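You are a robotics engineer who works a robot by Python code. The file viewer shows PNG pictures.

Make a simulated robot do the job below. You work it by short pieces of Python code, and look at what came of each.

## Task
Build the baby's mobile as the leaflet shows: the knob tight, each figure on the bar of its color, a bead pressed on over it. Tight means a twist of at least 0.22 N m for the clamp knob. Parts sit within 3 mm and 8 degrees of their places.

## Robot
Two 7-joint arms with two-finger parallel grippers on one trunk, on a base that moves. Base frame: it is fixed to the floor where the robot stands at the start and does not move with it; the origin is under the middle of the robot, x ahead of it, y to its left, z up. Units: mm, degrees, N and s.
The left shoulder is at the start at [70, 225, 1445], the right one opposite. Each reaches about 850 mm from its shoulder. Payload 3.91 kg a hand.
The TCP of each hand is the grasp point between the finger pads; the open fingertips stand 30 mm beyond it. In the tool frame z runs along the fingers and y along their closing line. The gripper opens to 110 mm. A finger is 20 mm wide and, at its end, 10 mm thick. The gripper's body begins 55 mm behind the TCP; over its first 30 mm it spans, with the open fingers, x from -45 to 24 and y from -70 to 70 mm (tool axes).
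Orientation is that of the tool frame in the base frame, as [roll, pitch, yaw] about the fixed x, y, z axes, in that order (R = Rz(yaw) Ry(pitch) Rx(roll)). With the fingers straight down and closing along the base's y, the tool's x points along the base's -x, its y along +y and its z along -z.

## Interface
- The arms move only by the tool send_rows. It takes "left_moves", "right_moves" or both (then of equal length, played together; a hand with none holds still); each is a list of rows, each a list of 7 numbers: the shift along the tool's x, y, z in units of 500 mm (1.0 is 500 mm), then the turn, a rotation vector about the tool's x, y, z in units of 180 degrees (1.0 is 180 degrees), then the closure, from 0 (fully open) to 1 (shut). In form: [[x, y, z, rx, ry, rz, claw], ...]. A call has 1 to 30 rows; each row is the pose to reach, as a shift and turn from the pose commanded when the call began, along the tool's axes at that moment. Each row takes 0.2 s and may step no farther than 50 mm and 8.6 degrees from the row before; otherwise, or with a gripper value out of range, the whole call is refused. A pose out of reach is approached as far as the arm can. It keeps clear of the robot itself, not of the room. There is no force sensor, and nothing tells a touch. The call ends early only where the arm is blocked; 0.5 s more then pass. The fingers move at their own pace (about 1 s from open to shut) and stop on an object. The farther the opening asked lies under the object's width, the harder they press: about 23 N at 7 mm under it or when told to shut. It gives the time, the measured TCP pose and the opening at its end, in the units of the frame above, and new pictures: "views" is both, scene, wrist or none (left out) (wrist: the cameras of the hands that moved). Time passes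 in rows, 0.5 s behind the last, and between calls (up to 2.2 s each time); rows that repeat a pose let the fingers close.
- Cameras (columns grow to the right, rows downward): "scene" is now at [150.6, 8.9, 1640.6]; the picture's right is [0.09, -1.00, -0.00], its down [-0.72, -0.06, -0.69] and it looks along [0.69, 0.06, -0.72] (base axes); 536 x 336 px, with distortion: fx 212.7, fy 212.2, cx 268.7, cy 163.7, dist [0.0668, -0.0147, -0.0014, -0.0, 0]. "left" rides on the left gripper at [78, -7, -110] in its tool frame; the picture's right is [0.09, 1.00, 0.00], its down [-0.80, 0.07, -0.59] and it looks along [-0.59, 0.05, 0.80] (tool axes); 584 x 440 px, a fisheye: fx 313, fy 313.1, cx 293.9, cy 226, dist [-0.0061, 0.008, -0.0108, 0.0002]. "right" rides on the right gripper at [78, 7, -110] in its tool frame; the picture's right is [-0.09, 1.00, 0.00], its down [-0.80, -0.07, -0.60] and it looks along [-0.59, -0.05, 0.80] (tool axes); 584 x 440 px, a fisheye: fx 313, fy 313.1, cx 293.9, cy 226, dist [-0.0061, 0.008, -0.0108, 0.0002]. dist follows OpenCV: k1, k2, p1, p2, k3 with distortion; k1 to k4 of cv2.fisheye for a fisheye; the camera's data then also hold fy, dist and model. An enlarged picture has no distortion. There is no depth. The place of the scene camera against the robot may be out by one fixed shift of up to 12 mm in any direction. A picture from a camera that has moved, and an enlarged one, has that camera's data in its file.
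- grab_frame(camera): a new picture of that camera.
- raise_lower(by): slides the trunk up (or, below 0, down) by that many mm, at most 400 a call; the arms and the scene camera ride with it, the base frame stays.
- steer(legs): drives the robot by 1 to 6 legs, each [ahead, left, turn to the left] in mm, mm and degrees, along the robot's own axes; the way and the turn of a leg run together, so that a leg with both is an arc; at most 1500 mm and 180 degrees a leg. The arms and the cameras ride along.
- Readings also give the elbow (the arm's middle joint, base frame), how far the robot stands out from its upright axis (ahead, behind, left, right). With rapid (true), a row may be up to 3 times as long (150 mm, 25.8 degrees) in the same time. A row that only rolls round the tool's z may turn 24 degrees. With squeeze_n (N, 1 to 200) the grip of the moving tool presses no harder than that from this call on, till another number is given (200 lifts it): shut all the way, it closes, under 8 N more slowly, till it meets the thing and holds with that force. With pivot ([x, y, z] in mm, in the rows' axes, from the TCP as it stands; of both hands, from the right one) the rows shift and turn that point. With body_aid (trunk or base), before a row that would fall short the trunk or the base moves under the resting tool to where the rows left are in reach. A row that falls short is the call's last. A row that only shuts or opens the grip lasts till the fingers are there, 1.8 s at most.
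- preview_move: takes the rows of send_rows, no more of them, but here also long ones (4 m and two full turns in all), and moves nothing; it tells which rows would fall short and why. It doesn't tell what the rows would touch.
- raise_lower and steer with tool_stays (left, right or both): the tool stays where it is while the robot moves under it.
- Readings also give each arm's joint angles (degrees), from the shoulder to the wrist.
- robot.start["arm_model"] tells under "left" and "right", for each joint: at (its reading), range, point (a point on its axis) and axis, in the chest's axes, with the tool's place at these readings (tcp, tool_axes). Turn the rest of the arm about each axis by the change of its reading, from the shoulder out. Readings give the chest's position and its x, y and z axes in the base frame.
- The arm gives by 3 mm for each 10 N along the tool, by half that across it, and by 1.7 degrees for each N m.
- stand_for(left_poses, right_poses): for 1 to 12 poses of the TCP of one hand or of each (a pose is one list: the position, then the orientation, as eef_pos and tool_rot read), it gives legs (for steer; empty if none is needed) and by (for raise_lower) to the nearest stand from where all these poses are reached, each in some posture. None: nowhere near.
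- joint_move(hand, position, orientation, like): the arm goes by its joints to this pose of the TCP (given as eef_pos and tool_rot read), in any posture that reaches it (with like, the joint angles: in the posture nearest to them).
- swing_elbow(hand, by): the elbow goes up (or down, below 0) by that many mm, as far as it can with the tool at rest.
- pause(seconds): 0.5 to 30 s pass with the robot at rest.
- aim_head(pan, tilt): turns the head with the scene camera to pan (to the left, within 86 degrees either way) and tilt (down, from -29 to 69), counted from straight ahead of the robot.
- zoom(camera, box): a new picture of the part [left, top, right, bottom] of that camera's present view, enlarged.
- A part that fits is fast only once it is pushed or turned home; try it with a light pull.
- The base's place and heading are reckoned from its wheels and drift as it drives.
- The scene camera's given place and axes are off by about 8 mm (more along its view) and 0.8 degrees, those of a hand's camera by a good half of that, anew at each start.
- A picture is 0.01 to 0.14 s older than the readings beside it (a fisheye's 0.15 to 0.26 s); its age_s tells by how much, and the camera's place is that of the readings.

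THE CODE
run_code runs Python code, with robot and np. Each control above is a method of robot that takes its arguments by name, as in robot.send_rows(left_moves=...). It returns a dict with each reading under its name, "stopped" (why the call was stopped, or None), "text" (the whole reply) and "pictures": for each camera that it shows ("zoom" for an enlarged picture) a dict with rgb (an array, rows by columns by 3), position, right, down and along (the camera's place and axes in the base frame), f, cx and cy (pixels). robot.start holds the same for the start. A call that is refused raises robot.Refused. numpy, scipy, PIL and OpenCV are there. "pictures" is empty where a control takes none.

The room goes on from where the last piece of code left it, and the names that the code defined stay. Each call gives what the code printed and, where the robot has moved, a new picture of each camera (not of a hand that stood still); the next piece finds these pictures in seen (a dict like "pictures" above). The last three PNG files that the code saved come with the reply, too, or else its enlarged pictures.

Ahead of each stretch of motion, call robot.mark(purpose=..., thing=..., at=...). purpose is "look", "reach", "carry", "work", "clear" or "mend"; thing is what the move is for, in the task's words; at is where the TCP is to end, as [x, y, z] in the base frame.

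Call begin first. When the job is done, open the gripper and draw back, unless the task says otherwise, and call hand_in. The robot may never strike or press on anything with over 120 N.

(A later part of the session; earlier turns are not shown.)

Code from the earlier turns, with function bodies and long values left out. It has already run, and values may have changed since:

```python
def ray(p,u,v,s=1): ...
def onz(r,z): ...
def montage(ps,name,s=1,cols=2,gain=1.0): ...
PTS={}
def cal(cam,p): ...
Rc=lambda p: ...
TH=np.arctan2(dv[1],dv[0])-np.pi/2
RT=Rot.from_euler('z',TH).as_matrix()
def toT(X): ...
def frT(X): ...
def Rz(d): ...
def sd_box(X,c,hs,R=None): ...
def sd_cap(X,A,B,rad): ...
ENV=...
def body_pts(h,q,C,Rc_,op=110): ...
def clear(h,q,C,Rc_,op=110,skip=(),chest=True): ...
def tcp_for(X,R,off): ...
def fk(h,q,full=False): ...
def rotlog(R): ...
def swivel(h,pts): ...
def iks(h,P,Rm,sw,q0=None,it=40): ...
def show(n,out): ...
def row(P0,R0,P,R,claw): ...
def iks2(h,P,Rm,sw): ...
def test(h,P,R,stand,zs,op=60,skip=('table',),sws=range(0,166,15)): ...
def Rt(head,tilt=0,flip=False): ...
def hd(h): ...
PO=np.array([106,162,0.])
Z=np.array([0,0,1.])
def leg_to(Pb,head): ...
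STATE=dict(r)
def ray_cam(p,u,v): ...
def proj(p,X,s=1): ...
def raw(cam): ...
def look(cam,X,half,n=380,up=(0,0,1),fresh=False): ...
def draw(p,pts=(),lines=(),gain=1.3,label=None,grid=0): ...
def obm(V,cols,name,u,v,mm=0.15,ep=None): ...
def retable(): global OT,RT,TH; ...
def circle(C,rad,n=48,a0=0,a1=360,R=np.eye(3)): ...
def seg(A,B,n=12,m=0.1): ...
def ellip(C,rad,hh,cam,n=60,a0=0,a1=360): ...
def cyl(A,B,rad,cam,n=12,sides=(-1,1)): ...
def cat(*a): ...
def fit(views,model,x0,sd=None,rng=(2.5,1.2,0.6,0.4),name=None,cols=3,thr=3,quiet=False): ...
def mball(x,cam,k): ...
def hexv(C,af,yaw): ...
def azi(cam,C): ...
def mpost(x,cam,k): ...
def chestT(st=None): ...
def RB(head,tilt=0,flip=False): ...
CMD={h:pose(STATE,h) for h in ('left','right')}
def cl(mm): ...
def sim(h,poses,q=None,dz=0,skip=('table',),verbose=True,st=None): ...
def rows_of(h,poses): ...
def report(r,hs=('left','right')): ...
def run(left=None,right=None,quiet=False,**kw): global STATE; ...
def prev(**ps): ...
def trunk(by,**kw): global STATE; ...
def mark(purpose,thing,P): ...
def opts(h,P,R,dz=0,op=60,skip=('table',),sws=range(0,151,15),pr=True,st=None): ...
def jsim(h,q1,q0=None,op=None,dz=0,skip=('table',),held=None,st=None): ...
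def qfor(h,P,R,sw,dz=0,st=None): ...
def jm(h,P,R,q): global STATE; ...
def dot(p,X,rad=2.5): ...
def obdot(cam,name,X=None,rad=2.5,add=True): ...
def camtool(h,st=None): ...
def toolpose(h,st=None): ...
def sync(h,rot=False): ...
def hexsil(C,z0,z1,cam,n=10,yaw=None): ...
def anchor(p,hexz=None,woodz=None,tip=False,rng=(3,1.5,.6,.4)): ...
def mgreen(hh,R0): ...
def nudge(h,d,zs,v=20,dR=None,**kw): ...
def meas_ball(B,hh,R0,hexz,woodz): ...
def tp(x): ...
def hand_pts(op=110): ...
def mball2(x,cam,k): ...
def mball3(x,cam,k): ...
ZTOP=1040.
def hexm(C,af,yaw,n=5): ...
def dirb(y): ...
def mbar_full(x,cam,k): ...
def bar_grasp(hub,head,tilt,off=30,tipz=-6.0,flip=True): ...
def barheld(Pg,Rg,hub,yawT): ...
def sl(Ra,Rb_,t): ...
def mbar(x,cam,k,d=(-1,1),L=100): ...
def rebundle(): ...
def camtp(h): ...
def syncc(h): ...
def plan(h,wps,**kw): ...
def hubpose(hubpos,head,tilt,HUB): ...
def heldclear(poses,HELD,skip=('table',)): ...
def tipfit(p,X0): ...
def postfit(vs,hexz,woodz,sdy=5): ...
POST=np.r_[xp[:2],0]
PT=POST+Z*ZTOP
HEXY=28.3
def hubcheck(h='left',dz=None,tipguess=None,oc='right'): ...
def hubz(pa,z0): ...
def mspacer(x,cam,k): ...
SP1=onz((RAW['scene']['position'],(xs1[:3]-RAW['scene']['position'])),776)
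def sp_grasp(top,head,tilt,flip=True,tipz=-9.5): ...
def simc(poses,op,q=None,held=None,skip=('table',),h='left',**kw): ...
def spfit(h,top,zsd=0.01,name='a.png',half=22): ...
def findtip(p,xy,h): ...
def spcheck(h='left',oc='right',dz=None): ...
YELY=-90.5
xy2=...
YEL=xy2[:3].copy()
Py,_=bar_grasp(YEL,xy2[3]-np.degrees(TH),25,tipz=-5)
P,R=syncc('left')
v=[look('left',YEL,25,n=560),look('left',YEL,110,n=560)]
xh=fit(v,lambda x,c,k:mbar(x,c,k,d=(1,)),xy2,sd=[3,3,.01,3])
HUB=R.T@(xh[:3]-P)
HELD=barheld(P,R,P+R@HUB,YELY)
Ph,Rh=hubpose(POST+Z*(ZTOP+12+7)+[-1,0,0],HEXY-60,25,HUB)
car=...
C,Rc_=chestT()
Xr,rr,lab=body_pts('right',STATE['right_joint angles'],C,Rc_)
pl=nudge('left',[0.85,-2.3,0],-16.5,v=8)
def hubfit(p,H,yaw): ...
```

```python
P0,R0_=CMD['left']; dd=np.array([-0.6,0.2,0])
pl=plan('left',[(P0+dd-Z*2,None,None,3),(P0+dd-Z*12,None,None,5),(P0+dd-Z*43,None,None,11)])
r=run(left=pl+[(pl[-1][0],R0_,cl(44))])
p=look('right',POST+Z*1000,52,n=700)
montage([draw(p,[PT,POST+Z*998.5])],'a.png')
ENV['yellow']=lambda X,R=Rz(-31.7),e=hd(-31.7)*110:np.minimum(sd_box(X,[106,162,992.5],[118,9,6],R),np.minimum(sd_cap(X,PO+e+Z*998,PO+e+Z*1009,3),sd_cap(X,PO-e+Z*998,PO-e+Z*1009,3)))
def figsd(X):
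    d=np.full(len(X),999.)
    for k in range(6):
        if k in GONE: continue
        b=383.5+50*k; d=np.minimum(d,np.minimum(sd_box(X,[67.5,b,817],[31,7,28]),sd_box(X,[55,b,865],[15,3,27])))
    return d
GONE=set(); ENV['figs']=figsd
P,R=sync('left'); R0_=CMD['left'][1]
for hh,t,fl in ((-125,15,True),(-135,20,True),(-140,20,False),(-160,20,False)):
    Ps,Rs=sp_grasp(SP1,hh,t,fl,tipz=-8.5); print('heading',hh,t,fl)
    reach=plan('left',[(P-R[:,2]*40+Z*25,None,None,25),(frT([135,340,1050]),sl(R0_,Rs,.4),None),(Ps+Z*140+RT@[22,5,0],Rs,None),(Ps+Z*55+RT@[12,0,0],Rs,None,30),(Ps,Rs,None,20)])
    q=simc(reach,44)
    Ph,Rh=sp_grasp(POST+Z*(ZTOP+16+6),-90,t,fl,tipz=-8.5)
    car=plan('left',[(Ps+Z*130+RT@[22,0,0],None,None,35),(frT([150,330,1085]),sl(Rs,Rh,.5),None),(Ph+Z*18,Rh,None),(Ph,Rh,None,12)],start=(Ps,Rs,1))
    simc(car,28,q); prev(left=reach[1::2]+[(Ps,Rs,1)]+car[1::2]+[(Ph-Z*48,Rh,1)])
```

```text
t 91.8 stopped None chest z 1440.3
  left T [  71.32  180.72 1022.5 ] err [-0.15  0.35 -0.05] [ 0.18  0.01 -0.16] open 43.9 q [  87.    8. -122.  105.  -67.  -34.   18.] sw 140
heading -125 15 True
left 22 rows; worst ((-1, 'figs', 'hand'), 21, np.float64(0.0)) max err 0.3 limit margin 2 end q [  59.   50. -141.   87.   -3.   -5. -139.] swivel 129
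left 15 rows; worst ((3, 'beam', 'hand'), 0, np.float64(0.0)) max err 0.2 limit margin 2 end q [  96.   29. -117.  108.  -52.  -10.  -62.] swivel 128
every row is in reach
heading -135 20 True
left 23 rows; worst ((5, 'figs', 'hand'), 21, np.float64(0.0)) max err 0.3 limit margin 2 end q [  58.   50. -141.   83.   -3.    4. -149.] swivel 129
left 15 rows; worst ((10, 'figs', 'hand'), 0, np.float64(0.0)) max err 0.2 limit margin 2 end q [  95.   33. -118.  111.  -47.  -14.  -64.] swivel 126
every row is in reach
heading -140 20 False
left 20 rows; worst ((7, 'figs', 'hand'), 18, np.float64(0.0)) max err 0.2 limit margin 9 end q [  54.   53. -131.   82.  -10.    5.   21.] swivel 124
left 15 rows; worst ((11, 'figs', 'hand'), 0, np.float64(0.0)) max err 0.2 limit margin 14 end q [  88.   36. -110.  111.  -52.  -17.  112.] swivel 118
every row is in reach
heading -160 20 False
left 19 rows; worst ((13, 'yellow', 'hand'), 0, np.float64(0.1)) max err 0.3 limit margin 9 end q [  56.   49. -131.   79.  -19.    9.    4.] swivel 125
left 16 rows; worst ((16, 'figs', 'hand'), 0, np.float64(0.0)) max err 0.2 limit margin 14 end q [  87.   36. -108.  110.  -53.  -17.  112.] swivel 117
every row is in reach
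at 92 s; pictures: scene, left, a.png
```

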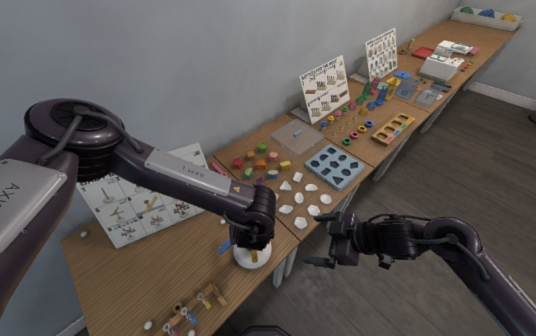

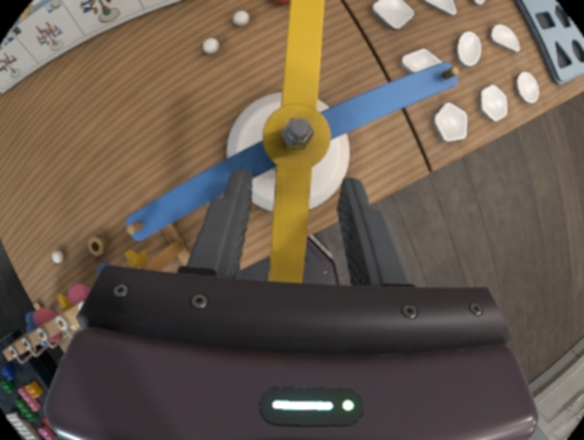

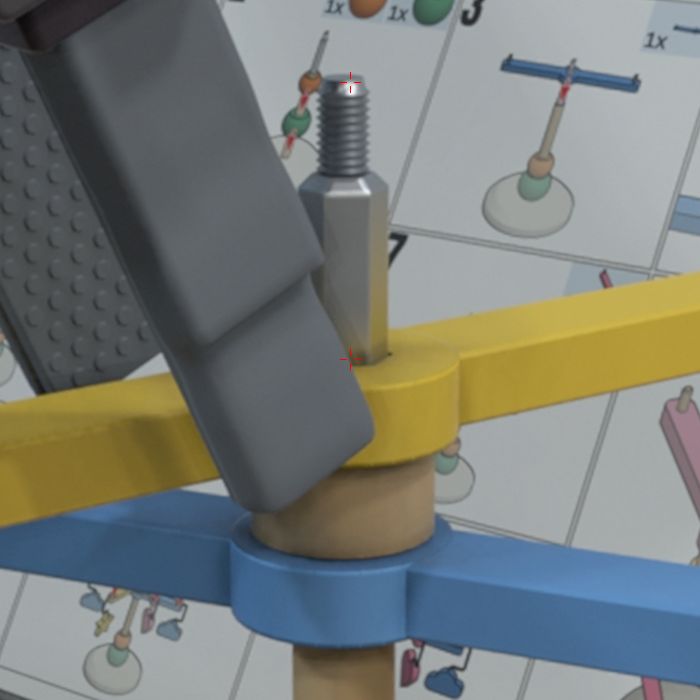

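```python
for hh,t,fl in ((-145,22,True),(-152,22,True)):
    Ps,Rs=sp_grasp(SP1,hh,t,fl,tipz=-9); print('heading',hh,t,fl)
    reach=plan('left',[(P-R[:,2]*40+Z*25,None,None,25),(frT([140,340,1050]),sl(R0_,Rs,.45),cl(42)),(Ps+Z*140+RT@[22,5,0],Rs,None),(Ps+Z*55+RT@[10,3,0],Rs,None,30),(Ps,Rs,None,20)],w=8.3)
    q=simc(reach,42); C,Rc_=chestT(); print(clear('left',q,C,Rc_,42,('table',)))
    Ph,Rh=sp_grasp(POST+Z*(ZTOP+16+6),-95,t,fl,tipz=-9)
    car=plan('left',[(Ps+Z*130+RT@[22,5,0],None,None,35),(frT([150,330,1085]),sl(Rs,Rh,.5),None),(Ph+Z*18,Rh,None),(Ph,Rh,None,12)],start=(Ps,Rs,1))
    simc(car,28,q); prev(left=reach[1::2]+[(Ps,Rs,1)]+car[1::2]+[(Ph-Z*48,Rh,1)])
```

```text
heading -145 22 True
left 23 rows; worst ((9, 'figs', 'hand'), 21, np.float64(0.0)) max err 0.3 limit margin 2 end q [  58.   49. -140.   80.   -6.   10. -158.] swivel 130
[(10, 'figs', 'hand'), (28, 'beam', 'hand'), (89, 'up1', 'cam')]
left 15 rows; worst ((12, 'figs', 'hand'), 0, np.float64(0.0)) max err 0.2 limit margin 2 end q [  95.   35. -119.  112.  -43.  -14.  -72.] swivel 124
every row is in reach
heading -152 22 True
left 24 rows; worst ((11, 'figs', 'hand'), 22, np.float64(0.0)) max err 0.3 limit margin 2 end q [  59.   47. -140.   79.   -9.   12. -164.] swivel 131
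[(13, 'figs', 'hand'), (27, 'beam', 'cam'), (91, 'up1', 'cam')]
left 15 rows; worst ((14, 'figs', 'hand'), 0, np.float64(0.0)) max err 0.2 limit margin 2 end q [  94.   35. -118.  112.  -44.  -14.  -72.] swivel 124
every row is in reach
at 92 s; pictures: scene
```

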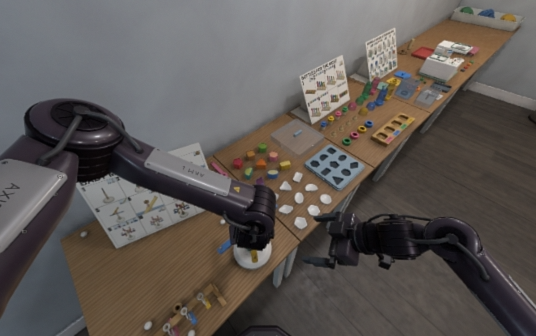

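```python
hh,t=-148,22
Ps,Rs=sp_grasp(SP1,hh,t,True,tipz=-9)
reach=plan('left',[(P-R[:,2]*40+Z*25,None,None,25),(frT([140,340,1050]),sl(R0_,Rs,.45),cl(42)),(Ps+Z*140+RT@[22,5,0],Rs,None),(Ps+Z*50+RT@[8,3,0],Rs,None,28)],w=8.3)
mark('reach','second spacer',Ps)
r=run(left=reach)
xs=spfit('left',SP1); P,R=syncc('left'); print(xs-SP1, P-reach[-1][0])
montage([fit.ims[0],draw(look('left',SP1,80,n=560))],'a.png')
```

```text
t 97.1 stopped None chest z 1444.4
  left T [145.44 472.08 845.7 ] err [0.51 2.09 0.88] [ 0.03  0.09 -0.18] open 42.0 q [  59.   60. -128.   90.  -21.    7. -170.] sw 118
fit [537.54 251.08 776.  ] inliers [(53, 54, 0.05)]
[-0.14 -1.07  0.  ] [0.24 1.4  1.77]
at 97 s; pictures: scene, left, a.png
```

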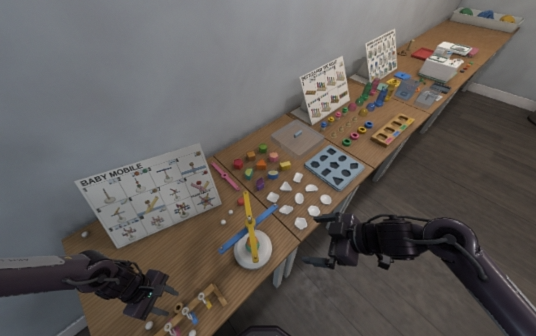

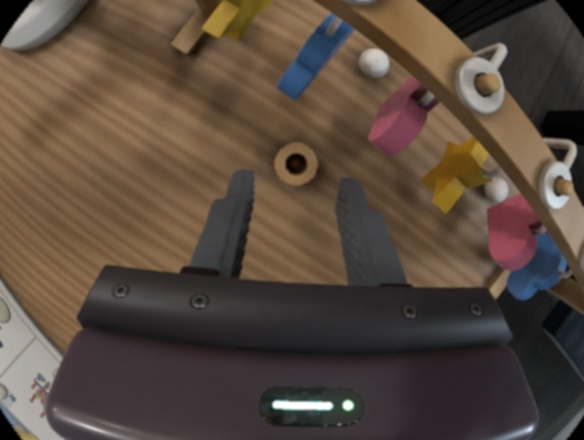

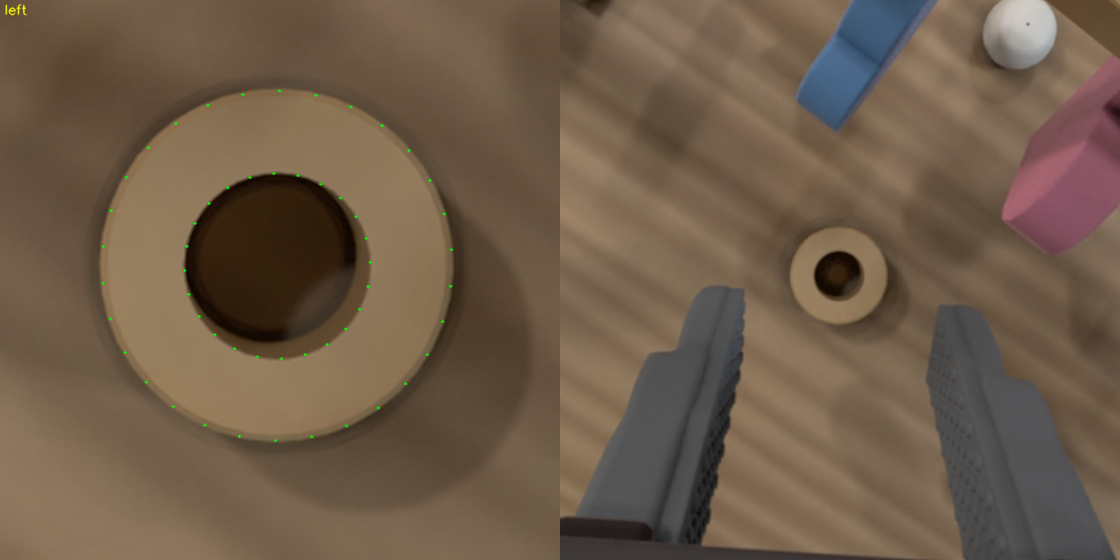

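```python
SP1=xs; Ps,_=sp_grasp(SP1,hh,t,tipz=-8.8)
pl=plan('left',[(Ps+Z*15+RT@[1.5,0,0],None,None,20),(Ps,None,None,12)]); prev(left=pl)
run(left=pl+[(Ps,pl[-1][1],1.0)],squeeze_n=15)
P,R=syncc('left'); print(P-Ps)
xs=spfit('left',SP1,name=None); HUB=R.T@(xs-P); print('spacer in tool',HUB,xs-SP1)
if 24<STATE['left_opening']<29:
    Rh=RB(-95,22,True); Ph=POST+[-1.2,-0.3,0]+Z*(ZTOP+16+6)-Rh@HUB
    car=plan('left',[(P+Z*25+RT@[4,1,0],None,None,20),(P+Z*130+RT@[22,5,0],None,None,40),(frT([150,330,1085]),sl(R,Rh,.5),None),(Ph+Z*20,Rh,None),(Ph,Rh,None,10)])
    simc(car,28); pv=robot.preview_move(left_moves=rows_of('left',car))['text']; print(pv)
    if 'every row' in pv:
        mark('carry','second spacer',Ph-Z*48)
        run(left=car)
        d=spcheck()
```

```text
every row is in reach
t 99.5 stopped None chest z 1444.4
  left T [133.76 468.95 794.5 ] err [-2.24  0.9  -0.52] [-0.09  0.04 -0.24] open 27.0 q [  51.   52. -127.   79.  -15.    9. -168.] sw 122
[-2.49  0.4  -0.12]
fit [535.68 252.83 776.  ] inliers [(45, 54, 0.06)]
spacer in tool [ 1.91 -0.08 21.18] [-1.86  1.75  0.  ]
left 16 rows; worst ((10, 'figs', 'hand'), 0, np.float64(0.2)) max err 0.2 limit margin 2 end q [  85.   38. -108.  110.  -50.  -17.  -76.] swivel 115
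every row is in reach
t 103.9 stopped None chest z 1445.0
  left T [ 105.69  169.32 1081.8 ] err [ 0.76 -1.79  0.88] [ 0.08  0.26 -0.12] open 27.0 q [  84.   38. -107.  111.  -51.  -18.  -76.] sw 114
top z 1063.1654707332632 hole-tip [ 1.73 -1.4 ] T [ 0.58 -2.15] tip-POST [-2.75  0.38] cam err [ 0.28 -0.75  1.2 ]
at 104 s; pictures: scene, left, a.png
```

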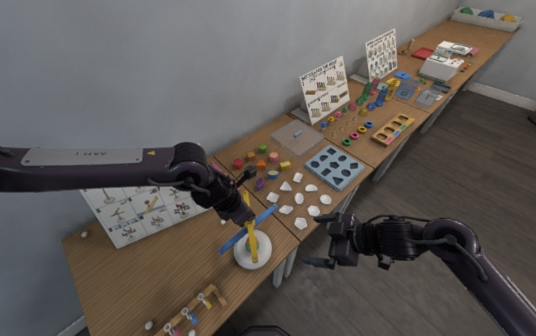

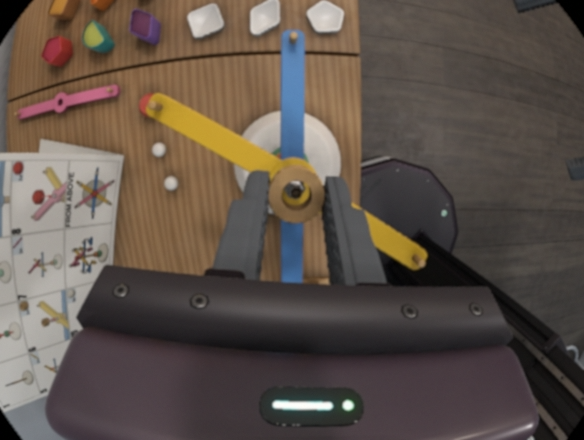

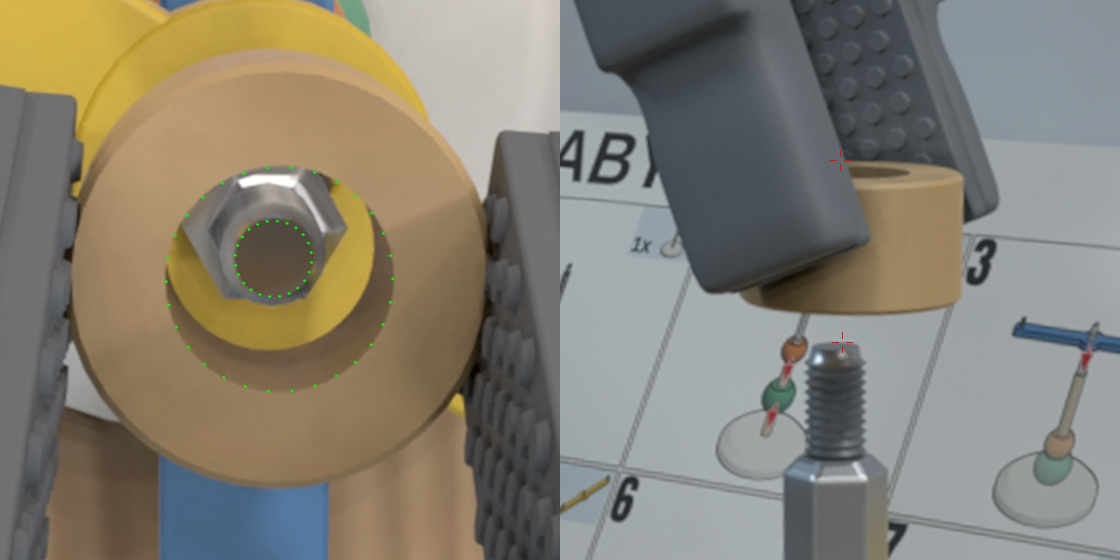

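```python
P0,R0_=CMD['left']; dd=-d
pl=plan('left',[(P0+dd-Z*4,None,None,4),(P0+dd-Z*24,None,None,8),(P0+dd+[0.3,0,-46.7],None,None,11)])
r=run(left=pl+[(pl[-1][0],R0_,cl(46))])
p=look('right',POST+Z*1000,52,n=560)
PINK=frT([487,32,772])
V=[look('scene',PINK,25,n=560),look('scene',PINK,125,n=560),look('left',PINK,125,n=560)]
montage([draw(p,[PT,POST+Z*1014.5])]+[draw(q_,[PINK]) for q_ in V],'a.png')
```

```text
t 106.3 stopped None chest z 1445.0
  left T [ 107.25  173.5  1033.5 ] err [ 0.99  1.12 -0.72] [ 0.03  0.34 -0.15] open 45.5 q [  79.   37. -109.  107.  -45.  -20.  -82.] sw 114
at 106 s; pictures: scene, left, a.png
```

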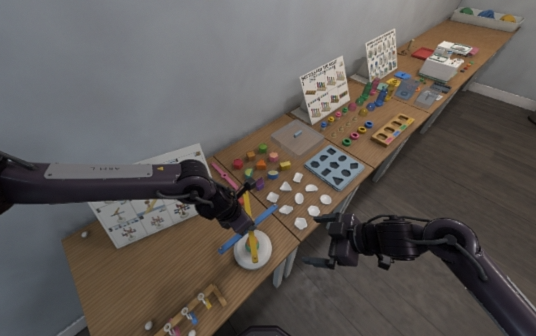

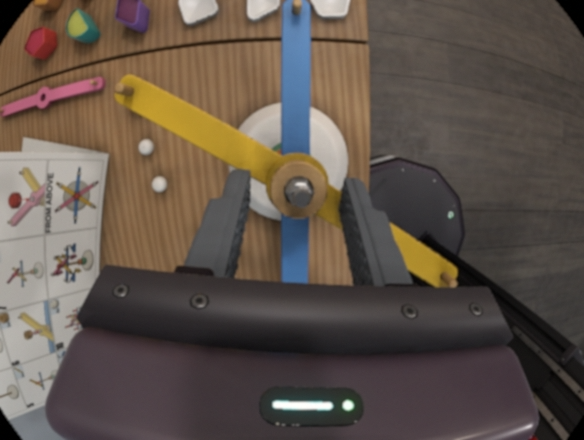

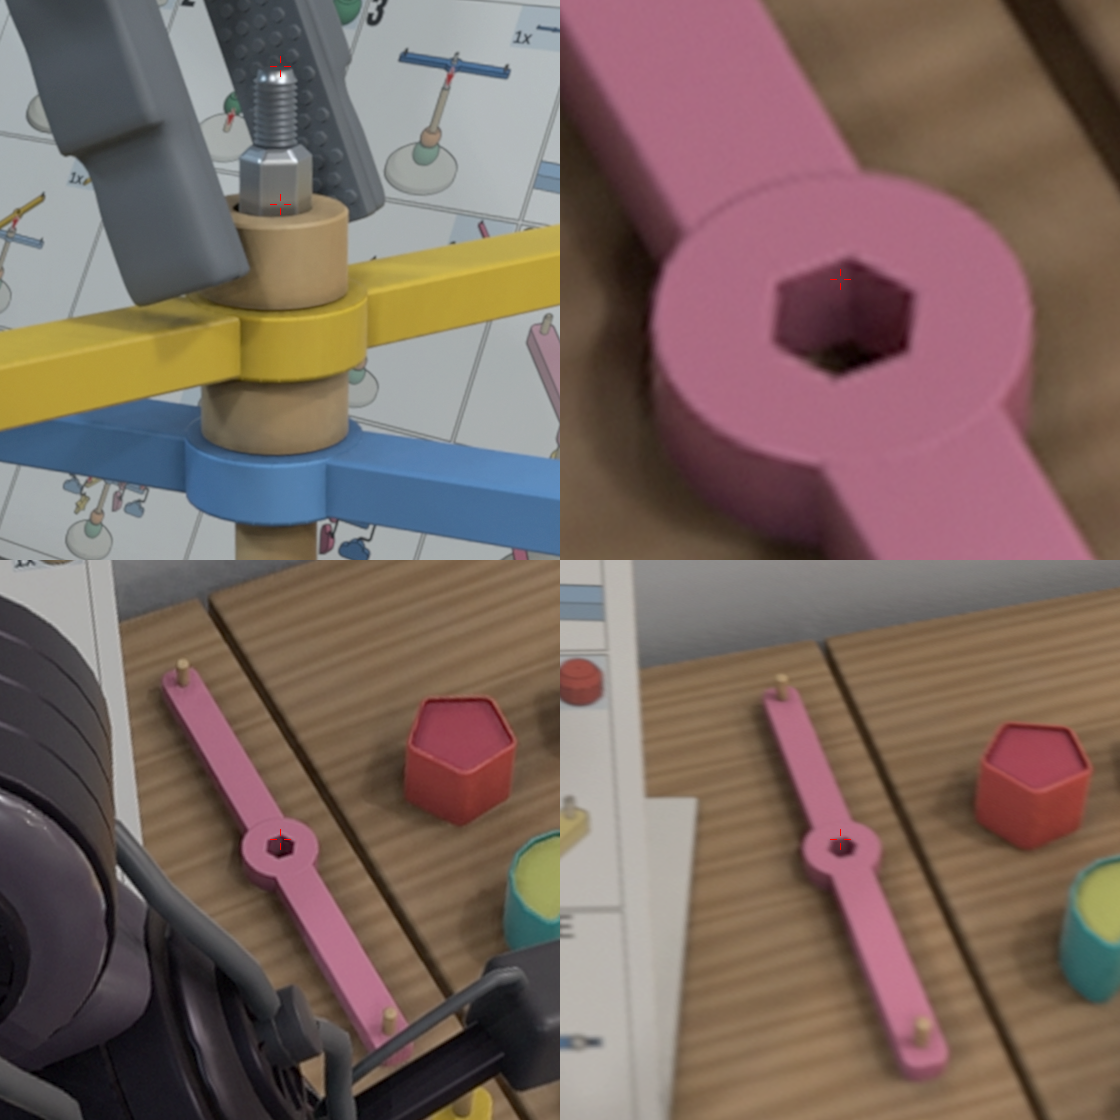

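```python
xpk=fit(V[:2],lambda x,c,k:mbar(x,c,k,d=(1,)),[*onz(ray(cal('scene',V[0]),284,317),771.8),np.degrees(TH)],sd=[3,3,.01,3],rng=(2,1,.5))
PINK=xpk[:3].copy(); PINKY=xpk[3]-np.degrees(TH); print(toT(PINK),PINKY)
print('wedge corner',toT(onz(ray(cal('left',V[2]),697-560,797-560),760)),'red',toT(onz(ray(cal('scene',V[1]),460,757-560+35),760)))
KNOB=PTS['knobtop'].copy(); print('knob',toT(KNOB))
ENV['pink']=lambda X,R=Rz(28.3),e=hd(28.3)*110:np.minimum(sd_box(X,[106,162,1020.5],[118,9,6],R),np.minimum(sd_cap(X,PO+e+Z*1026,PO+e+Z*1037,3),sd_cap(X,PO-e+Z*1026,PO-e+Z*1037,3)))
def fake(stand,zs=1445):
    Rb_=RT@Rz(stand[2]); return {'chest position':frT([stand[0],stand[1],zs]),'chest axes':Rb_.T}
Pp,Rp=bar_grasp(PINK,PINKY,28,tipz=-5); Pq,Rq=bar_grasp(POST+Z*(ZTOP+12+20),28.3,28,tipz=-5)
Pk=np.r_[KNOB[:2],795]; Ps_=POST+Z*1085
for B in ((-220,290,0),(-215,300,12),(-240,270,8),(-250,300,20)):
    print(B,'leg',round(np.hypot(B[0]-31,B[1]-57)))
    for n,P_,R_,zs,sk in (('pink pick',Pp,Rp,1380,('table','pink')),('pink top',Pq,Rq,1445,('table','pink')),('knob pick',Pk,RB(90),1380,('table',)),('knob top',Ps_,RB(90),1445,('table','post','pink'))):
        o=opts('right',P_,R_,op=40,skip=sk,pr=False,st=fake(B,zs),sws=range(0,166,15)); print('  ',n,[(sw,int(q[1]),int(m),c[0][0],c[0][1][:2]) for sw,(q,m,c) in o.items()])
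```

```text
fit [1078.26  115.91  771.8    36.  ] inliers [(55, 78, 0.09), (71, 78, 0.09)]
[483.2   33.51 771.8 ] -0.03863187298021131
wedge corner [544.83  85.85 760.  ] red [486.88 -59.35 760.  ]
knob [305.06  66.23 783.54]
(-220, 290, 0) leg 342
   pink pick [(30, 6, 12, 22, 'we'), (45, 8, 14, 22, 'we'), (60, 8, 12, 22, 'we'), (75, 8, 10, 22, 'we'), (90, 8, 9, 22, 'we'), (105, 8, 7, 22, 'we'), (120, 7, 6, 22, 'we'), (135, 7, 5, 22, 'we'), (150, 8, 13, 22, 'we')]
   pink top []
   knob pick [(0, 0, 22, -9, 'ye'), (15, 6, 29, 22, 'ye'), (30, 11, 34, 44, 'we'), (45, 15, 32, 44, 'we'), (60, 17, 27, 44, 'we'), (75, 19, 25, 44, 'we'), (90, 20, 24, 44, 'we'), (105, 20, 26, 44, 'we'), (120, 19, 30, 44, 'we'), (135, 17, 23, 44, 'we'), (150, 13, 4, 44, 'we')]
   knob top [(120, 39, 11, 57, 'ye'), (135, 32, 17, 57, 'ye'), (150, 21, 5, 57, 'ye')]
(-215, 300, 12) leg 346
   pink pick [(15, 18, 15, 22, 'we'), (30, 24, 30, 22, 'we'), (45, 29, 42, 22, 'we'), (60, 33, 42, 22, 'we'), (75, 37, 42, 22, 'we'), (90, 38, 42, 22, 'we'), (105, 38, 43, 22, 'we'), (120, 36, 27, 22, 'we'), (135, 32, 8, 22, 'we')]
   pink top []
   knob pick [(0, 7, 30, 9, 'ye'), (15, 16, 38, 39, 'bl'), (30, 23, 28, 44, 'we'), (45, 29, 23, 44, 'we'), (60, 35, 22, 44, 'we'), (75, 39, 23, 44, 'we'), (90, 42, 27, 44, 'we'), (105, 42, 33, 44, 'we'), (120, 40, 30, 44, 'we'), (135, 35, 9, 44, 'we')]
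   knob top [(0, 0, 5, 27, 'ch'), (15, 14, 4, 41, 'ch'), (30, 28, 2, 41, 'ch'), (105, 60, 6, 57, 'ye'), (120, 53, 8, 57, 'ye')]
(-240, 270, 8) leg 345
   pink pick [(15, 11, 9, 22, 'we'), (30, 14, 23, 22, 'we'), (45, 17, 24, 22, 'we'), (60, 19, 23, 22, 'we'), (75, 20, 22, 22, 'we'), (90, 21, 21, 22, 'we'), (105, 21, 22, 22, 'we'), (120, 20, 23, 22, 'we'), (135, 19, 20, 22, 'we')]
   pink top []
   knob pick [(0, 3, 26, 1, 'ye'), (15, 10, 33, 33, 'ye'), (30, 16, 36, 44, 'we'), (45, 20, 29, 44, 'we'), (60, 24, 25, 44, 'we'), (75, 26, 24, 44, 'we'), (90, 28, 25, 44, 'we'), (105, 28, 28, 44, 'we'), (120, 27, 34, 44, 'we'), (135, 24, 18, 44, 'we')]
   knob top [(120, 44, 14, 57, 'ye'), (135, 35, 13, 57, 'ye')]
(-250, 300, 20) leg 371
   pink pick [(0, 18, 3, 22, 'we'), (15, 23, 18, 22, 'we'), (30, 29, 33, 22, 'we'), (45, 34, 38, 22, 'we'), (60, 38, 38, 22, 'we'), (75, 41, 38, 22, 'we'), (90, 43, 38, 22, 'we'), (105, 43, 39, 22, 'we'), (120, 41, 27, 22, 'we'), (135, 38, 7, 22, 'we')]
   pink top []
   knob pick [(0, 13, 36, 18, 'ye'), (15, 21, 34, 43, 'ye'), (30, 28, 26, 44, 'we'), (45, 34, 23, 44, 'we'), (60, 40, 23, 44, 'we'), (75, 45, 24, 44, 'we'), (90, 48, 29, 44, 'we'), (105, 49, 35, 44, 'we'), (120, 47, 28, 44, 'we'), (135, 42, 6, 44, 'we')]
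   knob top [(0, 1, 4, 48, 'ch'), (15, 16, 3, 56, 'ye'), (105, 70, 9, 57, 'ye')]
at 106 s; pictures: none, as the robot has not moved
```

```python
for B in ((-300,290,5),(-310,300,15),(-290,330,5),(-330,280,15)):
    print(B)
    for t in (20,32):
      Pp,Rp=bar_grasp(PINK,PINKY,t,tipz=-5); Pq,Rq=bar_grasp(POST+Z*(ZTOP+12+20),28.3,t,tipz=-5)
      for n,P_,R_,zs,sk in ((f'pink pick {t}',Pp,Rp,1260,('table','pink','wedge','leaf')),(f'pink top {t}',Pq,Rq,1445,('table','pink','post'))):
        o=opts('right',P_,R_,op=40,skip=sk,pr=False,st=fake(B,zs),sws=range(0,166,15)); print('  ',n,[(sw,int(q[1]),int(m),c[0][0],c[0][1][:2]) for sw,(q,m,c) in o.items()])
    for n,P_,R_,zs,sk in (('knob pick',Pk,RB(90),1300,('table','wedge','leaf')),('knob top',Ps_,RB(90),1445,('table','post','pink'))):
        o=opts('right',P_,R_,op=40,skip=sk,pr=False,st=fake(B,zs),sws=range(0,166,15)); print('  ',n,[(sw,int(q[1]),int(m),c[0][0],c[0][1][:2]) for sw,(q,m,c) in o.items()])
```

```text
(-300, 290, 5)
   pink pick 20 [(45, 9, 2, 38, 'ye'), (60, 9, 2, 40, 'ye'), (75, 9, 3, 40, 'ye'), (90, 9, 3, 41, 'ye'), (105, 9, 3, 42, 'ye'), (120, 9, 3, 42, 'ye')]
   pink top 20 [(0, 0, 8, 13, 'ch'), (75, 58, 3, 67, 'ye'), (90, 65, 10, 67, 'ye'), (105, 64, 9, 67, 'ye'), (120, 55, 8, 67, 'ye')]
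   pink pick 32 [(15, 12, 11, 0, 'bl'), (30, 17, 26, 19, 'bl'), (45, 21, 34, 35, 'to'), (60, 23, 32, 35, 'to'), (75, 25, 31, 35, 'to'), (90, 26, 31, 35, 'to'), (105, 26, 32, 35, 'to'), (120, 24, 34, 35, 'to'), (135, 22, 15, 35, 'to')]
   pink top 32 [(15, 12, 6, 66, 'ye'), (30, 27, 7, 66, 'ye'), (45, 41, 6, 66, 'ye'), (60, 55, 6, 66, 'ye'), (75, 69, 5, 66, 'ye'), (90, 78, 5, 66, 'ye'), (105, 72, 4, 66, 'ye')]
   knob pick [(0, 4, 27, -7, 'bl'), (15, 9, 32, 14, 'bl'), (30, 14, 29, 37, 'bl'), (45, 16, 22, 54, 'bl'), (60, 18, 18, 55, 'ye'), (75, 19, 16, 55, 'ye'), (90, 20, 15, 55, 'ye'), (105, 20, 16, 55, 'ye'), (120, 20, 19, 55, 'ye'), (135, 20, 27, 54, 'ye'), (150, 17, 4, 39, 'ye')]
   knob top [(105, 45, 2, 57, 'ye'), (120, 41, 15, 57, 'ye'), (135, 34, 13, 57, 'ye')]
(-310, 300, 15)
   pink pick 20 [(0, 18, 2, 13, 'bl'), (15, 22, 17, 28, 'bl'), (30, 26, 26, 44, 'to'), (45, 28, 22, 44, 'to'), (60, 28, 19, 44, 'to'), (75, 29, 16, 44, 'to'), (90, 28, 14, 44, 'to'), (105, 28, 12, 44, 'to'), (120, 27, 10, 44, 'to'), (135, 30, 24, 44, 'to')]
   pink top 20 [(75, 71, 5, 67, 'ye'), (90, 84, 5, 67, 'ye')]
   pink pick 32 [(0, 17, 4, -24, 'bl'), (15, 23, 21, 0, 'bl'), (30, 30, 36, 23, 'bl'), (45, 35, 45, 35, 'to'), (60, 40, 44, 35, 'to'), (75, 43, 44, 35, 'to'), (90, 44, 45, 35, 'to'), (105, 44, 44, 35, 'to'), (120, 41, 22, 35, 'to'), (135, 36, 2, 35, 'to')]
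   pink top 32 [(0, 0, 2, 60, 'ch'), (15, 13, 3, 66, 'ye'), (30, 27, 2, 66, 'ye'), (45, 42, 2, 66, 'ye')]
   knob pick [(0, 13, 32, -6, 'bl'), (15, 20, 25, 18, 'bl'), (30, 25, 17, 40, 'bl'), (45, 30, 13, 55, 'ye'), (60, 34, 12, 55, 'ye'), (75, 37, 13, 55, 'ye'), (90, 39, 16, 55, 'ye'), (105, 40, 21, 55, 'ye'), (120, 39, 29, 55, 'ye'), (135, 35, 10, 48, 'ye')]
   knob top [(105, 60, 10, 57, 'ye'), (120, 53, 12, 57, 'ye')]
(-290, 330, 5)
   pink pick 20 [(15, 13, 2, 25, 'ye'), (30, 14, 9, 33, 'ye'), (45, 15, 11, 38, 'ye'), (60, 15, 9, 41, 'ye'), (75, 15, 7, 43, 'ye'), (90, 15, 6, 44, 'to'), (105, 15, 4, 44, 'to'), (120, 14, 3, 44, 'to')]
   pink top 20 [(75, 67, 8, 67, 'ye'), (90, 76, 7, 67, 'ye'), (105, 72, 7, 67, 'ye')]
   pink pick 32 [(15, 16, 12, -8, 'bl'), (30, 21, 27, 12, 'bl'), (45, 25, 36, 30, 'bl'), (60, 28, 35, 35, 'to'), (75, 30, 35, 35, 'to'), (90, 31, 35, 35, 'to'), (105, 31, 36, 35, 'to'), (120, 30, 30, 35, 'to'), (135, 26, 11, 35, 'to')]
   pink top 32 [(15, 14, 3, 66, 'ye'), (30, 28, 5, 66, 'ye'), (45, 43, 5, 66, 'ye'), (60, 57, 4, 66, 'ye'), (75, 72, 4, 66, 'ye'), (90, 87, 3, 66, 'ye'), (105, 103, 3, 66, 'ye')]
   knob pick [(0, 7, 30, -15, 'pi'), (15, 13, 36, 12, 'bl'), (30, 18, 25, 33, 'bl'), (45, 21, 19, 51, 'bl'), (60, 23, 16, 55, 'ye'), (75, 25, 14, 55, 'ye'), (90, 26, 14, 55, 'ye'), (105, 27, 17, 55, 'ye'), (120, 27, 23, 55, 'ye'), (135, 25, 21, 52, 'ye')]
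   knob top [(105, 53, 6, 57, 'ye'), (120, 48, 19, 57, 'ye'), (135, 38, 4, 57, 'ye')]
(-330, 280, 15)
   pink pick 20 [(15, 19, 8, 36, 'ye'), (30, 20, 14, 43, 'ye'), (45, 21, 11, 44, 'to'), (60, 21, 9, 44, 'to'), (75, 21, 7, 44, 'to'), (90, 21, 6, 44, 'to'), (105, 21, 4, 44, 'to'), (120, 20, 3, 44, 'to')]
   pink top 20 [(0, 1, 7, 31, 'ch'), (75, 67, 9, 67, 'ye'), (90, 77, 8, 67, 'ye'), (105, 73, 8, 67, 'ye')]
   pink pick 32 [(0, 16, 2, -14, 'bl'), (15, 21, 18, 5, 'bl'), (30, 26, 33, 25, 'bl'), (45, 31, 36, 35, 'to'), (60, 34, 35, 35, 'to'), (75, 36, 35, 35, 'to'), (90, 37, 35, 35, 'to'), (105, 37, 37, 35, 'to'), (120, 35, 28, 35, 'to'), (135, 32, 8, 35, 'to')]
   pink top 32 [(0, 0, 2, 66, 'ch'), (15, 14, 6, 66, 'ye'), (30, 28, 5, 66, 'ye'), (45, 43, 5, 66, 'ye'), (60, 58, 4, 66, 'ye'), (75, 72, 4, 66, 'ye'), (90, 87, 4, 66, 'ye'), (105, 103, 3, 66, 'ye')]
   knob pick [(0, 12, 33, -4, 'bl'), (15, 18, 33, 24, 'bl'), (30, 22, 23, 43, 'bl'), (45, 26, 18, 55, 'ye'), (60, 28, 15, 55, 'ye'), (75, 30, 14, 55, 'ye'), (90, 31, 15, 55, 'ye'), (105, 32, 18, 55, 'ye'), (120, 32, 25, 55, 'ye'), (135, 31, 17, 47, 'ye')]
   knob top [(105, 56, 8, 57, 'ye'), (120, 50, 19, 57, 'ye')]
at 106 s; pictures: none, as the robot has not moved
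```

```python
for B in ((-270,240,-5),(-290,220,0),(-280,200,-5)):
    print(B,'leg',round(np.hypot(B[0]-31,B[1]-57)))
    for t in (25,):
      Pp,Rp=bar_grasp(PINK,PINKY,t,tipz=-5); Pq,Rq=bar_grasp(POST+Z*(ZTOP+12+20),28.3,t,tipz=-5)
      for n,P_,R_,zs,sk in ((f'pink pick {t}',Pp,Rp,1230,('table','pink','wedge','leaf')),(f'pink top {t}',Pq,Rq,1445,('table','pink','post'))):
        o=opts('right',P_,R_,op=40,skip=sk,pr=False,st=fake(B,zs),sws=range(0,166,15)); print('  ',n,[(sw,int(q[1]),int(m),c[0][0],c[0][1][:2]) for sw,(q,m,c) in o.items()])
    for n,P_,R_,zs,sk in (('knob pick',Pk,RB(90),1300,('table','wedge','leaf')),('knob top',Ps_,RB(90),1445,('table','post','pink'))):
        o=opts('right',P_,R_,op=40,skip=sk,pr=False,st=fake(B,zs),sws=range(0,166,15)); print('  ',n,[(sw,int(q[1]),int(m),c[0][0],c[0][1][:2]) for sw,(q,m,c) in o.items()])
    for fl in (False,True):
        R_=RB(-91.7,60,fl); P_=frT([109,252,964])-R_[:,2]*18
        o=opts('left',P_,R_,op=40,skip=('table','blue'),pr=False,st=fake(B,1445),sws=range(0,166,15)); print('   hold',fl,[(sw,int(q[6]),int(m),c[0][0],c[0][1][:2]) for sw,(q,m,c) in o.items()])
```

```text
(-270, 240, -5) leg 352
   pink pick 25 [(15, -2, 5, 12, 'bl'), (30, 1, 20, 31, 'bl'), (45, 3, 26, 40, 'to'), (60, 4, 23, 40, 'to'), (75, 4, 19, 40, 'to'), (90, 3, 16, 40, 'to'), (105, 3, 14, 40, 'to'), (120, 1, 11, 40, 'to'), (135, 0, 9, 40, 'to')]
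   pink top 25 [(0, -6, 11, -3, 'ch'), (15, 9, 10, -14, 'ch'), (90, 45, 10, 67, 'ye'), (105, 45, 12, 67, 'ye'), (120, 40, 12, 67, 'ye'), (135, 31, 11, 67, 'ye'), (150, 20, 5, 67, 'ye')]
   knob pick [(0, -8, 14, -19, 'ye'), (15, -3, 19, 9, 'bl'), (30, 0, 23, 35, 'bl'), (45, 2, 25, 55, 'ye'), (60, 3, 26, 55, 'ye'), (75, 3, 22, 55, 'ye'), (90, 2, 19, 55, 'ye'), (105, 2, 17, 55, 'ye'), (120, 0, 14, 55, 'ye'), (135, 0, 13, 55, 'ye'), (150, 0, 22, 55, 'ye')]
   knob top [(120, 22, 5, 57, 'ye'), (135, 18, 18, 57, 'ye'), (150, 11, 18, 57, 'ye'), (165, 2, 6, 57, 'ye')]
   hold False [(30, -5, 7, 46, 'be'), (45, 0, 18, 46, 'be'), (60, 8, 30, 46, 'be'), (75, 18, 45, 46, 'be'), (90, 29, 51, 45, 'be'), (105, 41, 34, 46, 'be'), (120, 53, 10, 46, 'be')]
   hold True [(75, -161, 10, 49, 'ye'), (90, -150, 21, 49, 'ye'), (105, -138, 33, 49, 'ye'), (120, -126, 10, 49, 'ye')]
(-290, 220, 0) leg 360
   pink pick 25 [(15, 0, 8, 20, 'bl'), (30, 4, 23, 38, 'bl'), (45, 6, 25, 40, 'to'), (60, 7, 22, 40, 'to'), (75, 7, 18, 40, 'to'), (90, 6, 15, 40, 'to'), (105, 5, 13, 40, 'to'), (120, 4, 10, 40, 'to'), (135, 3, 8, 40, 'to')]
   pink top 25 [(0, -7, 13, 5, 'ch'), (15, 9, 2, -2, 'ch'), (90, 45, 9, 67, 'ye'), (105, 45, 14, 67, 'ye'), (120, 40, 13, 67, 'ye'), (135, 31, 12, 67, 'ye'), (150, 20, 4, 67, 'ye')]
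   knob pick [(0, -6, 16, -13, 'ye'), (15, 0, 22, 16, 'bl'), (30, 2, 25, 42, 'bl'), (45, 4, 27, 55, 'ye'), (60, 5, 25, 55, 'ye'), (75, 5, 21, 55, 'ye'), (90, 5, 18, 55, 'ye'), (105, 4, 15, 55, 'ye'), (120, 3, 13, 55, 'ye'), (135, 1, 11, 55, 'ye'), (150, 2, 21, 54, 'ye')]
   knob top [(120, 24, 6, 57, 'ye'), (135, 20, 19, 57, 'ye'), (150, 13, 16, 57, 'ye'), (165, 3, 4, 57, 'ye')]
   hold False [(30, -9, 2, 46, 'be'), (45, -3, 11, 46, 'be'), (60, 4, 23, 45, 'be'), (75, 14, 37, 46, 'be'), (90, 26, 54, 45, 'be'), (105, 39, 37, 46, 'be'), (120, 53, 14, 46, 'be')]
   hold True [(75, -165, 6, 49, 'ye'), (90, -153, 18, 49, 'ye'), (105, -140, 31, 49, 'ye'), (120, -126, 14, 49, 'ye')]
(-280, 200, -5) leg 342
   pink pick 25 [(15, -7, 4, 29, 'bl'), (30, -4, 16, 40, 'to'), (45, -3, 17, 40, 'to'), (60, -3, 14, 40, 'to'), (75, -3, 11, 40, 'to'), (90, -4, 9, 40, 'to'), (105, -4, 7, 40, 'to'), (120, -5, 6, 40, 'to'), (135, -5, 4, 40, 'to'), (150, -6, 3, 40, 'to')]
   pink top 25 [(15, 4, 15, 4, 'ch'), (30, 15, 16, -16, 'ch'), (90, 34, 3, 67, 'ye'), (105, 34, 13, 67, 'ye'), (120, 31, 17, 67, 'ye'), (135, 24, 16, 67, 'ye'), (150, 15, 13, 67, 'ye'), (165, 3, 4, 67, 'ye')]
   knob pick [(0, -12, 10, -14, 'ye'), (15, -7, 15, 13, 'ye'), (30, -4, 18, 40, 'bl'), (45, -2, 20, 53, 'ye'), (60, -2, 20, 55, 'ye'), (75, -3, 17, 55, 'ye'), (90, -3, 13, 55, 'ye'), (105, -4, 10, 55, 'ye'), (120, -5, 8, 55, 'ye'), (135, -6, 5, 55, 'ye'), (150, -7, 3, 55, 'ye')]
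   knob top [(120, 15, 3, 57, 'ye'), (135, 12, 15, 57, 'ye'), (150, 6, 22, 57, 'ye'), (165, -1, 11, 57, 'ye')]
   hold False [(30, -7, 2, 46, 'be'), (45, -2, 13, 46, 'be'), (60, 5, 26, 45, 'be'), (75, 15, 41, 46, 'be'), (90, 26, 52, 45, 'be'), (105, 39, 34, 45, 'be'), (120, 52, 9, 46, 'be')]
   hold True [(75, -164, 7, 49, 'ye'), (90, -153, 18, 49, 'ye'), (105, -140, 31, 49, 'ye'), (120, -127, 9, 49, 'ye')]
at 106 s; pictures: none, as the robot has not moved
```

```python
for B in ((-275,255,0),(-270,230,0)):
  for zs in (1220,):
    print(B,zs)
    for t in (14,20):
      Pp,Rp=bar_grasp(PINK,PINKY,t,tipz=-5); Pq,Rq=bar_grasp(POST+Z*(ZTOP+12+25),28.3,t,tipz=-5)
      for n,P_,R_,sk in ((f'pink pick {t}',Pp,Rp,('table','pink')),(f'pink top {t}',Pq,Rq,('table','pink','post'))):
        o=opts('right',P_,R_,op=40,skip=sk,pr=False,st=fake(B,zs),sws=range(75,181,15)); print('  ',n,[(sw,np.round(q).astype(int).tolist(),int(m),c[0][0],c[0][1][:2]) for sw,(q,m,c) in o.items()])
    for n,P_,R_,sk in (('knob pick',Pk,RB(90),('table',)),('knob top',Ps_,RB(90),('table','post','pink'))):
        o=opts('right',P_,R_,op=40,skip=sk,pr=False,st=fake(B,zs),sws=range(75,181,15)); print('  ',n,[(sw,np.round(q).astype(int).tolist(),int(m),c[0][0],c[0][1][:2]) for sw,(q,m,c) in o.items()])
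    R_=RB(-91.7,85,True); P_=frT([109,252,965])-R_[:,2]*18
    o=opts('left',P_,R_,op=40,skip=('table','blue'),pr=False,st=fake(B,zs),sws=range(45,166,15)); print('   hold',[(sw,np.round(q).astype(int).tolist(),int(m),c[0][0],c[0][1][:2]) for sw,(q,m,c) in o.items()])
```

```text
(-275, 255, 0) 1220
   pink pick 14 [(75, [64, 4, -15, 10, -25, -56, -152], 7, 16, 'we'), (90, [65, 4, -15, 8, -25, -55, -152], 6, 16, 'we'), (105, [65, 3, -16, 7, -25, -55, -152], 5, 16, 'we'), (120, [66, 3, -16, 6, -25, -54, -152], 3, 16, 'we')]
   pink top 14 [(135, [133, 46, -101, 137, -75, 22, -24], 6, 73, 'ye'), (150, [152, 41, -121, 139, -58, 26, -21], 5, 73, 'ye'), (165, [167, 31, -138, 139, -40, 29, -17], 2, 73, 'ye')]
   pink pick 20 [(75, [62, 10, -40, 21, -45, -41, -119], 18, 19, 'we'), (90, [64, 10, -47, 18, -47, -36, -115], 15, 19, 'we'), (105, [66, 9, -53, 15, -49, -31, -111], 12, 19, 'we'), (120, [68, 8, -57, 12, -49, -27, -108], 10, 19, 'we'), (135, [69, 7, -61, 10, -50, -24, -107], 8, 19, 'we')]
   pink top 20 []
   knob pick [(90, [63, 21, -67, 47, -81, -26, 20], 2, 44, 'we'), (105, [71, 22, -85, 50, -76, -12, 26], 7, 44, 'we'), (120, [79, 22, -104, 54, -69, 2, 34], 14, 44, 'we'), (135, [87, 19, -123, 59, -59, 14, 44], 24, 44, 'we'), (150, [95, 14, -141, 63, -45, 24, 57], 5, 40, 'ye')]
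   knob top [(150, [137, 29, -117, 120, -68, 34, 89], 16, 57, 'ye'), (165, [151, 22, -132, 122, -49, 40, 95], 15, 57, 'ye'), (180, [162, 11, -145, 124, -27, 44, 102], 2, 57, 'ye')]
   hold [(45, [8, 33, -19, 107, -66, 22, -155], 16, 32, 'be'), (60, [15, 45, -34, 110, -49, 29, -148], 23, 32, 'be'), (75, [29, 56, -56, 112, -29, 34, -139], 32, 32, 'be'), (90, [53, 60, -88, 113, -7, 36, -129], 31, 32, 'be'), (105, [79, 57, -121, 112, 14, 36, -119], 25, 32, 'be'), (120, [94, 47, -145, 111, 35, 33, -110], 2, 32, 'be')]
(-270, 230, 0) 1220
   pink pick 14 [(75, [63, 3, -21, 12, -31, -55, -142], 9, 16, 'we'), (90, [65, 3, -22, 10, -32, -54, -141], 7, 16, 'we'), (105, [66, 2, -22, 8, -32, -53, -141], 6, 16, 'we'), (120, [66, 2, -23, 6, -32, -52, -141], 4, 16, 'we')]
   pink top 14 [(135, [123, 41, -91, 136, -81, 20, -20], 3, 73, 'ye'), (150, [143, 38, -110, 137, -64, 25, -17], 6, 73, 'ye'), (165, [159, 31, -127, 138, -46, 28, -13], 5, 73, 'ye')]
   pink pick 20 [(75, [61, 10, -44, 24, -47, -41, -113], 21, 19, 'we'), (90, [64, 9, -53, 21, -49, -34, -107], 18, 19, 'we'), (105, [67, 8, -62, 18, -51, -27, -101], 16, 19, 'we'), (120, [69, 7, -70, 16, -52, -21, -96], 14, 19, 'we'), (135, [71, 6, -80, 15, -53, -13, -89], 12, 19, 'we'), (150, [79, 6, -126, 27, -43, 15, -52], 20, 19, 'we')]
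   pink top 20 [(135, [125, 44, -91, 141, -77, 15, -17], 3, 71, 'ch')]
   knob pick [(90, [63, 19, -67, 48, -82, -27, 23], 2, 44, 'we'), (105, [70, 20, -85, 51, -77, -13, 29], 7, 44, 'we'), (120, [78, 20, -103, 55, -70, 0, 37], 14, 44, 'we'), (135, [86, 17, -121, 59, -60, 13, 47], 23, 44, 'we'), (150, [94, 12, -139, 64, -46, 23, 59], 7, 42, 'ye')]
   knob top [(150, [133, 26, -110, 119, -71, 33, 91], 12, 57, 'ye'), (165, [147, 20, -125, 121, -53, 39, 97], 21, 57, 'ye')]
   hold [(45, [6, 36, -16, 108, -68, 25, -156], 16, 32, 'be'), (60, [12, 48, -30, 111, -50, 32, -149], 22, 32, 'be'), (75, [26, 59, -52, 113, -30, 37, -140], 31, 32, 'be'), (90, [53, 65, -88, 114, -8, 39, -130], 30, 32, 'be'), (105, [82, 60, -125, 113, 15, 39, -120], 21, 32, 'be')]
at 106 s; pictures: none, as the robot has not moved
```

```python
B=(-272,255,0); DZ=-210
PINK_ENV=ENV.pop('pink')
stB=fake(B,1445); stBl=fake(B,1445+DZ)
Pp,Rp=bar_grasp(PINK,PINKY,28,tipz=-5); prep=Pp+Z*60
qp=qfor('right',prep,Rp,110,st=stBl); print(np.round(qp))
C,Rc_=chestT(); p_,R_=fk('right',qp); PrA=frT(Rc_@p_+C); RrA=RT@Rc_@R_; print('at this stand',toT(PrA))
jsim('right',qp,op=110)
P,R=sync('left'); R0_=CMD['left'][1]
retl=plan('left',[(P-R[:,2]*40+Z*15,None,None,25),(frT([175,230,1112]),None,None)]); ql=simc(retl,46)
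for f_ in np.linspace(0,1,6):
    s_=fake((-262+(B[0]+262)*f_,431+(B[1]-431)*f_,-43*(1-f_))); C,Rc_=chestT(s_); print(round(f_,1),clear('left',ql,C,Rc_,46)[:2],clear('right',qp,C,Rc_,110)[:2])
C,Rc_=chestT(stBl); print('low',clear('left',ql,C,Rc_,46),clear('right',qp,C,Rc_,110),clear('right',qp,C,Rc_,40))
q=simc(plan('right',[(Pp,Rp,1)],start=(prep,Rp,1),v=15),40,qp,h='right',st=stBl)
HELD=barheld(Pp,Rp,PINK,PINKY); Pq,Rq=bar_grasp(POST+Z*(ZTOP+12+7),28.3,28,tipz=-5)
car=plan('right',[(frT([330,40,1090]),sl(Rp,Rq,.2),None),(frT([130,120,1104]),sl(Rp,Rq,.9),None),(Pq+Z*18,Rq,None),(Pq,Rq,None,10)],start=(Pp-Z*DZ,Rp,1))
q=simc(car,18,q,HELD,h='right',st=stB)
```

```text
[ 78.  25. -98.  50. -47. -12. -67.]
at this stand [ 118.81 -212.81 1060.96]
right joint path: worst [((27, 'blue', 'hand'), 0.46), ((51, 'yellow', 'hand'), 0.54), ((154, 'toys', 'hand'), 0.88), ((159, 'chest', 'hand'), 0.0)]
    [(-87, 77, 1076, 44), (-27, 82, 1051, 46), (24, 86, 1025, 44), (64, 71, 999, 39), (93, 20, 982, 30), (111, -76, 993, 22), (118, -212, 1060, 27)]
left 5 rows; worst ((16, 'post', 'hand'), 0, np.float64(0.1)) max err 0.1 limit margin 29 end q [  89.   55. -107.  115.  -52.  -10.  -86.] swivel 107
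0.0 [(73, 'post', 'hand'), (102, 'yellow', 'hand')] [(226, 'blue', 'hand'), (229, 'toys', 'hand')]
0.2 [(102, 'post', 'hand'), (114, 'blue', 'hand')] [(220, 'blue', 'hand'), (229, 'toys', 'hand')]
0.4 [(120, 'blue', 'hand'), (132, 'post', 'hand')] [(207, 'yellow', 'hand'), (222, 'blue', 'hand')]
0.6 [(129, 'blue', 'hand'), (161, 'post', 'hand')] [(164, 'wedge', 'hand'), (172, 'leaf', 'hand')]
0.8 [(139, 'blue', 'hand'), (187, 'post', 'hand')] [(91, 'wedge', 'hand'), (93, 'leaf', 'hand')]
1.0 [(151, 'blue', 'hand'), (201, 'beam', 'hand')] [(23, 'leaf', 'hand'), (24, 'wedge', 'hand')]
low [(57, 'beam', 'hand'), (65, 'figs', 'hand'), (77, 'up1', 'hand')] [(9, 'wedge', 'hand'), (12, 'leaf', 'hand'), (29, 'toys', 'hand')] [(21, 'leaf', 'hand'), (22, 'wedge', 'hand'), (58, 'toys', 'hand')]
right 5 rows; worst ((21, 'leaf', 'hand'), 0, np.float64(0.1)) max err 0.2 limit margin 38 end q [  72.   20. -100.   40.  -40.   -9.  -70.] swivel 114
right 13 rows; worst ((29, 'post', 'hand'), 12, np.float64(0.3)) max err 0.3 limit margin 7 end q [  72.   58. -106.  135.  -46.  -46.  -61.] swivel 103
   held [(2, 'post', 12), (35, 'leaf', 3), (41, 'wedge', 2)]
at 106 s; pictures: none, as the robot has not moved
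```

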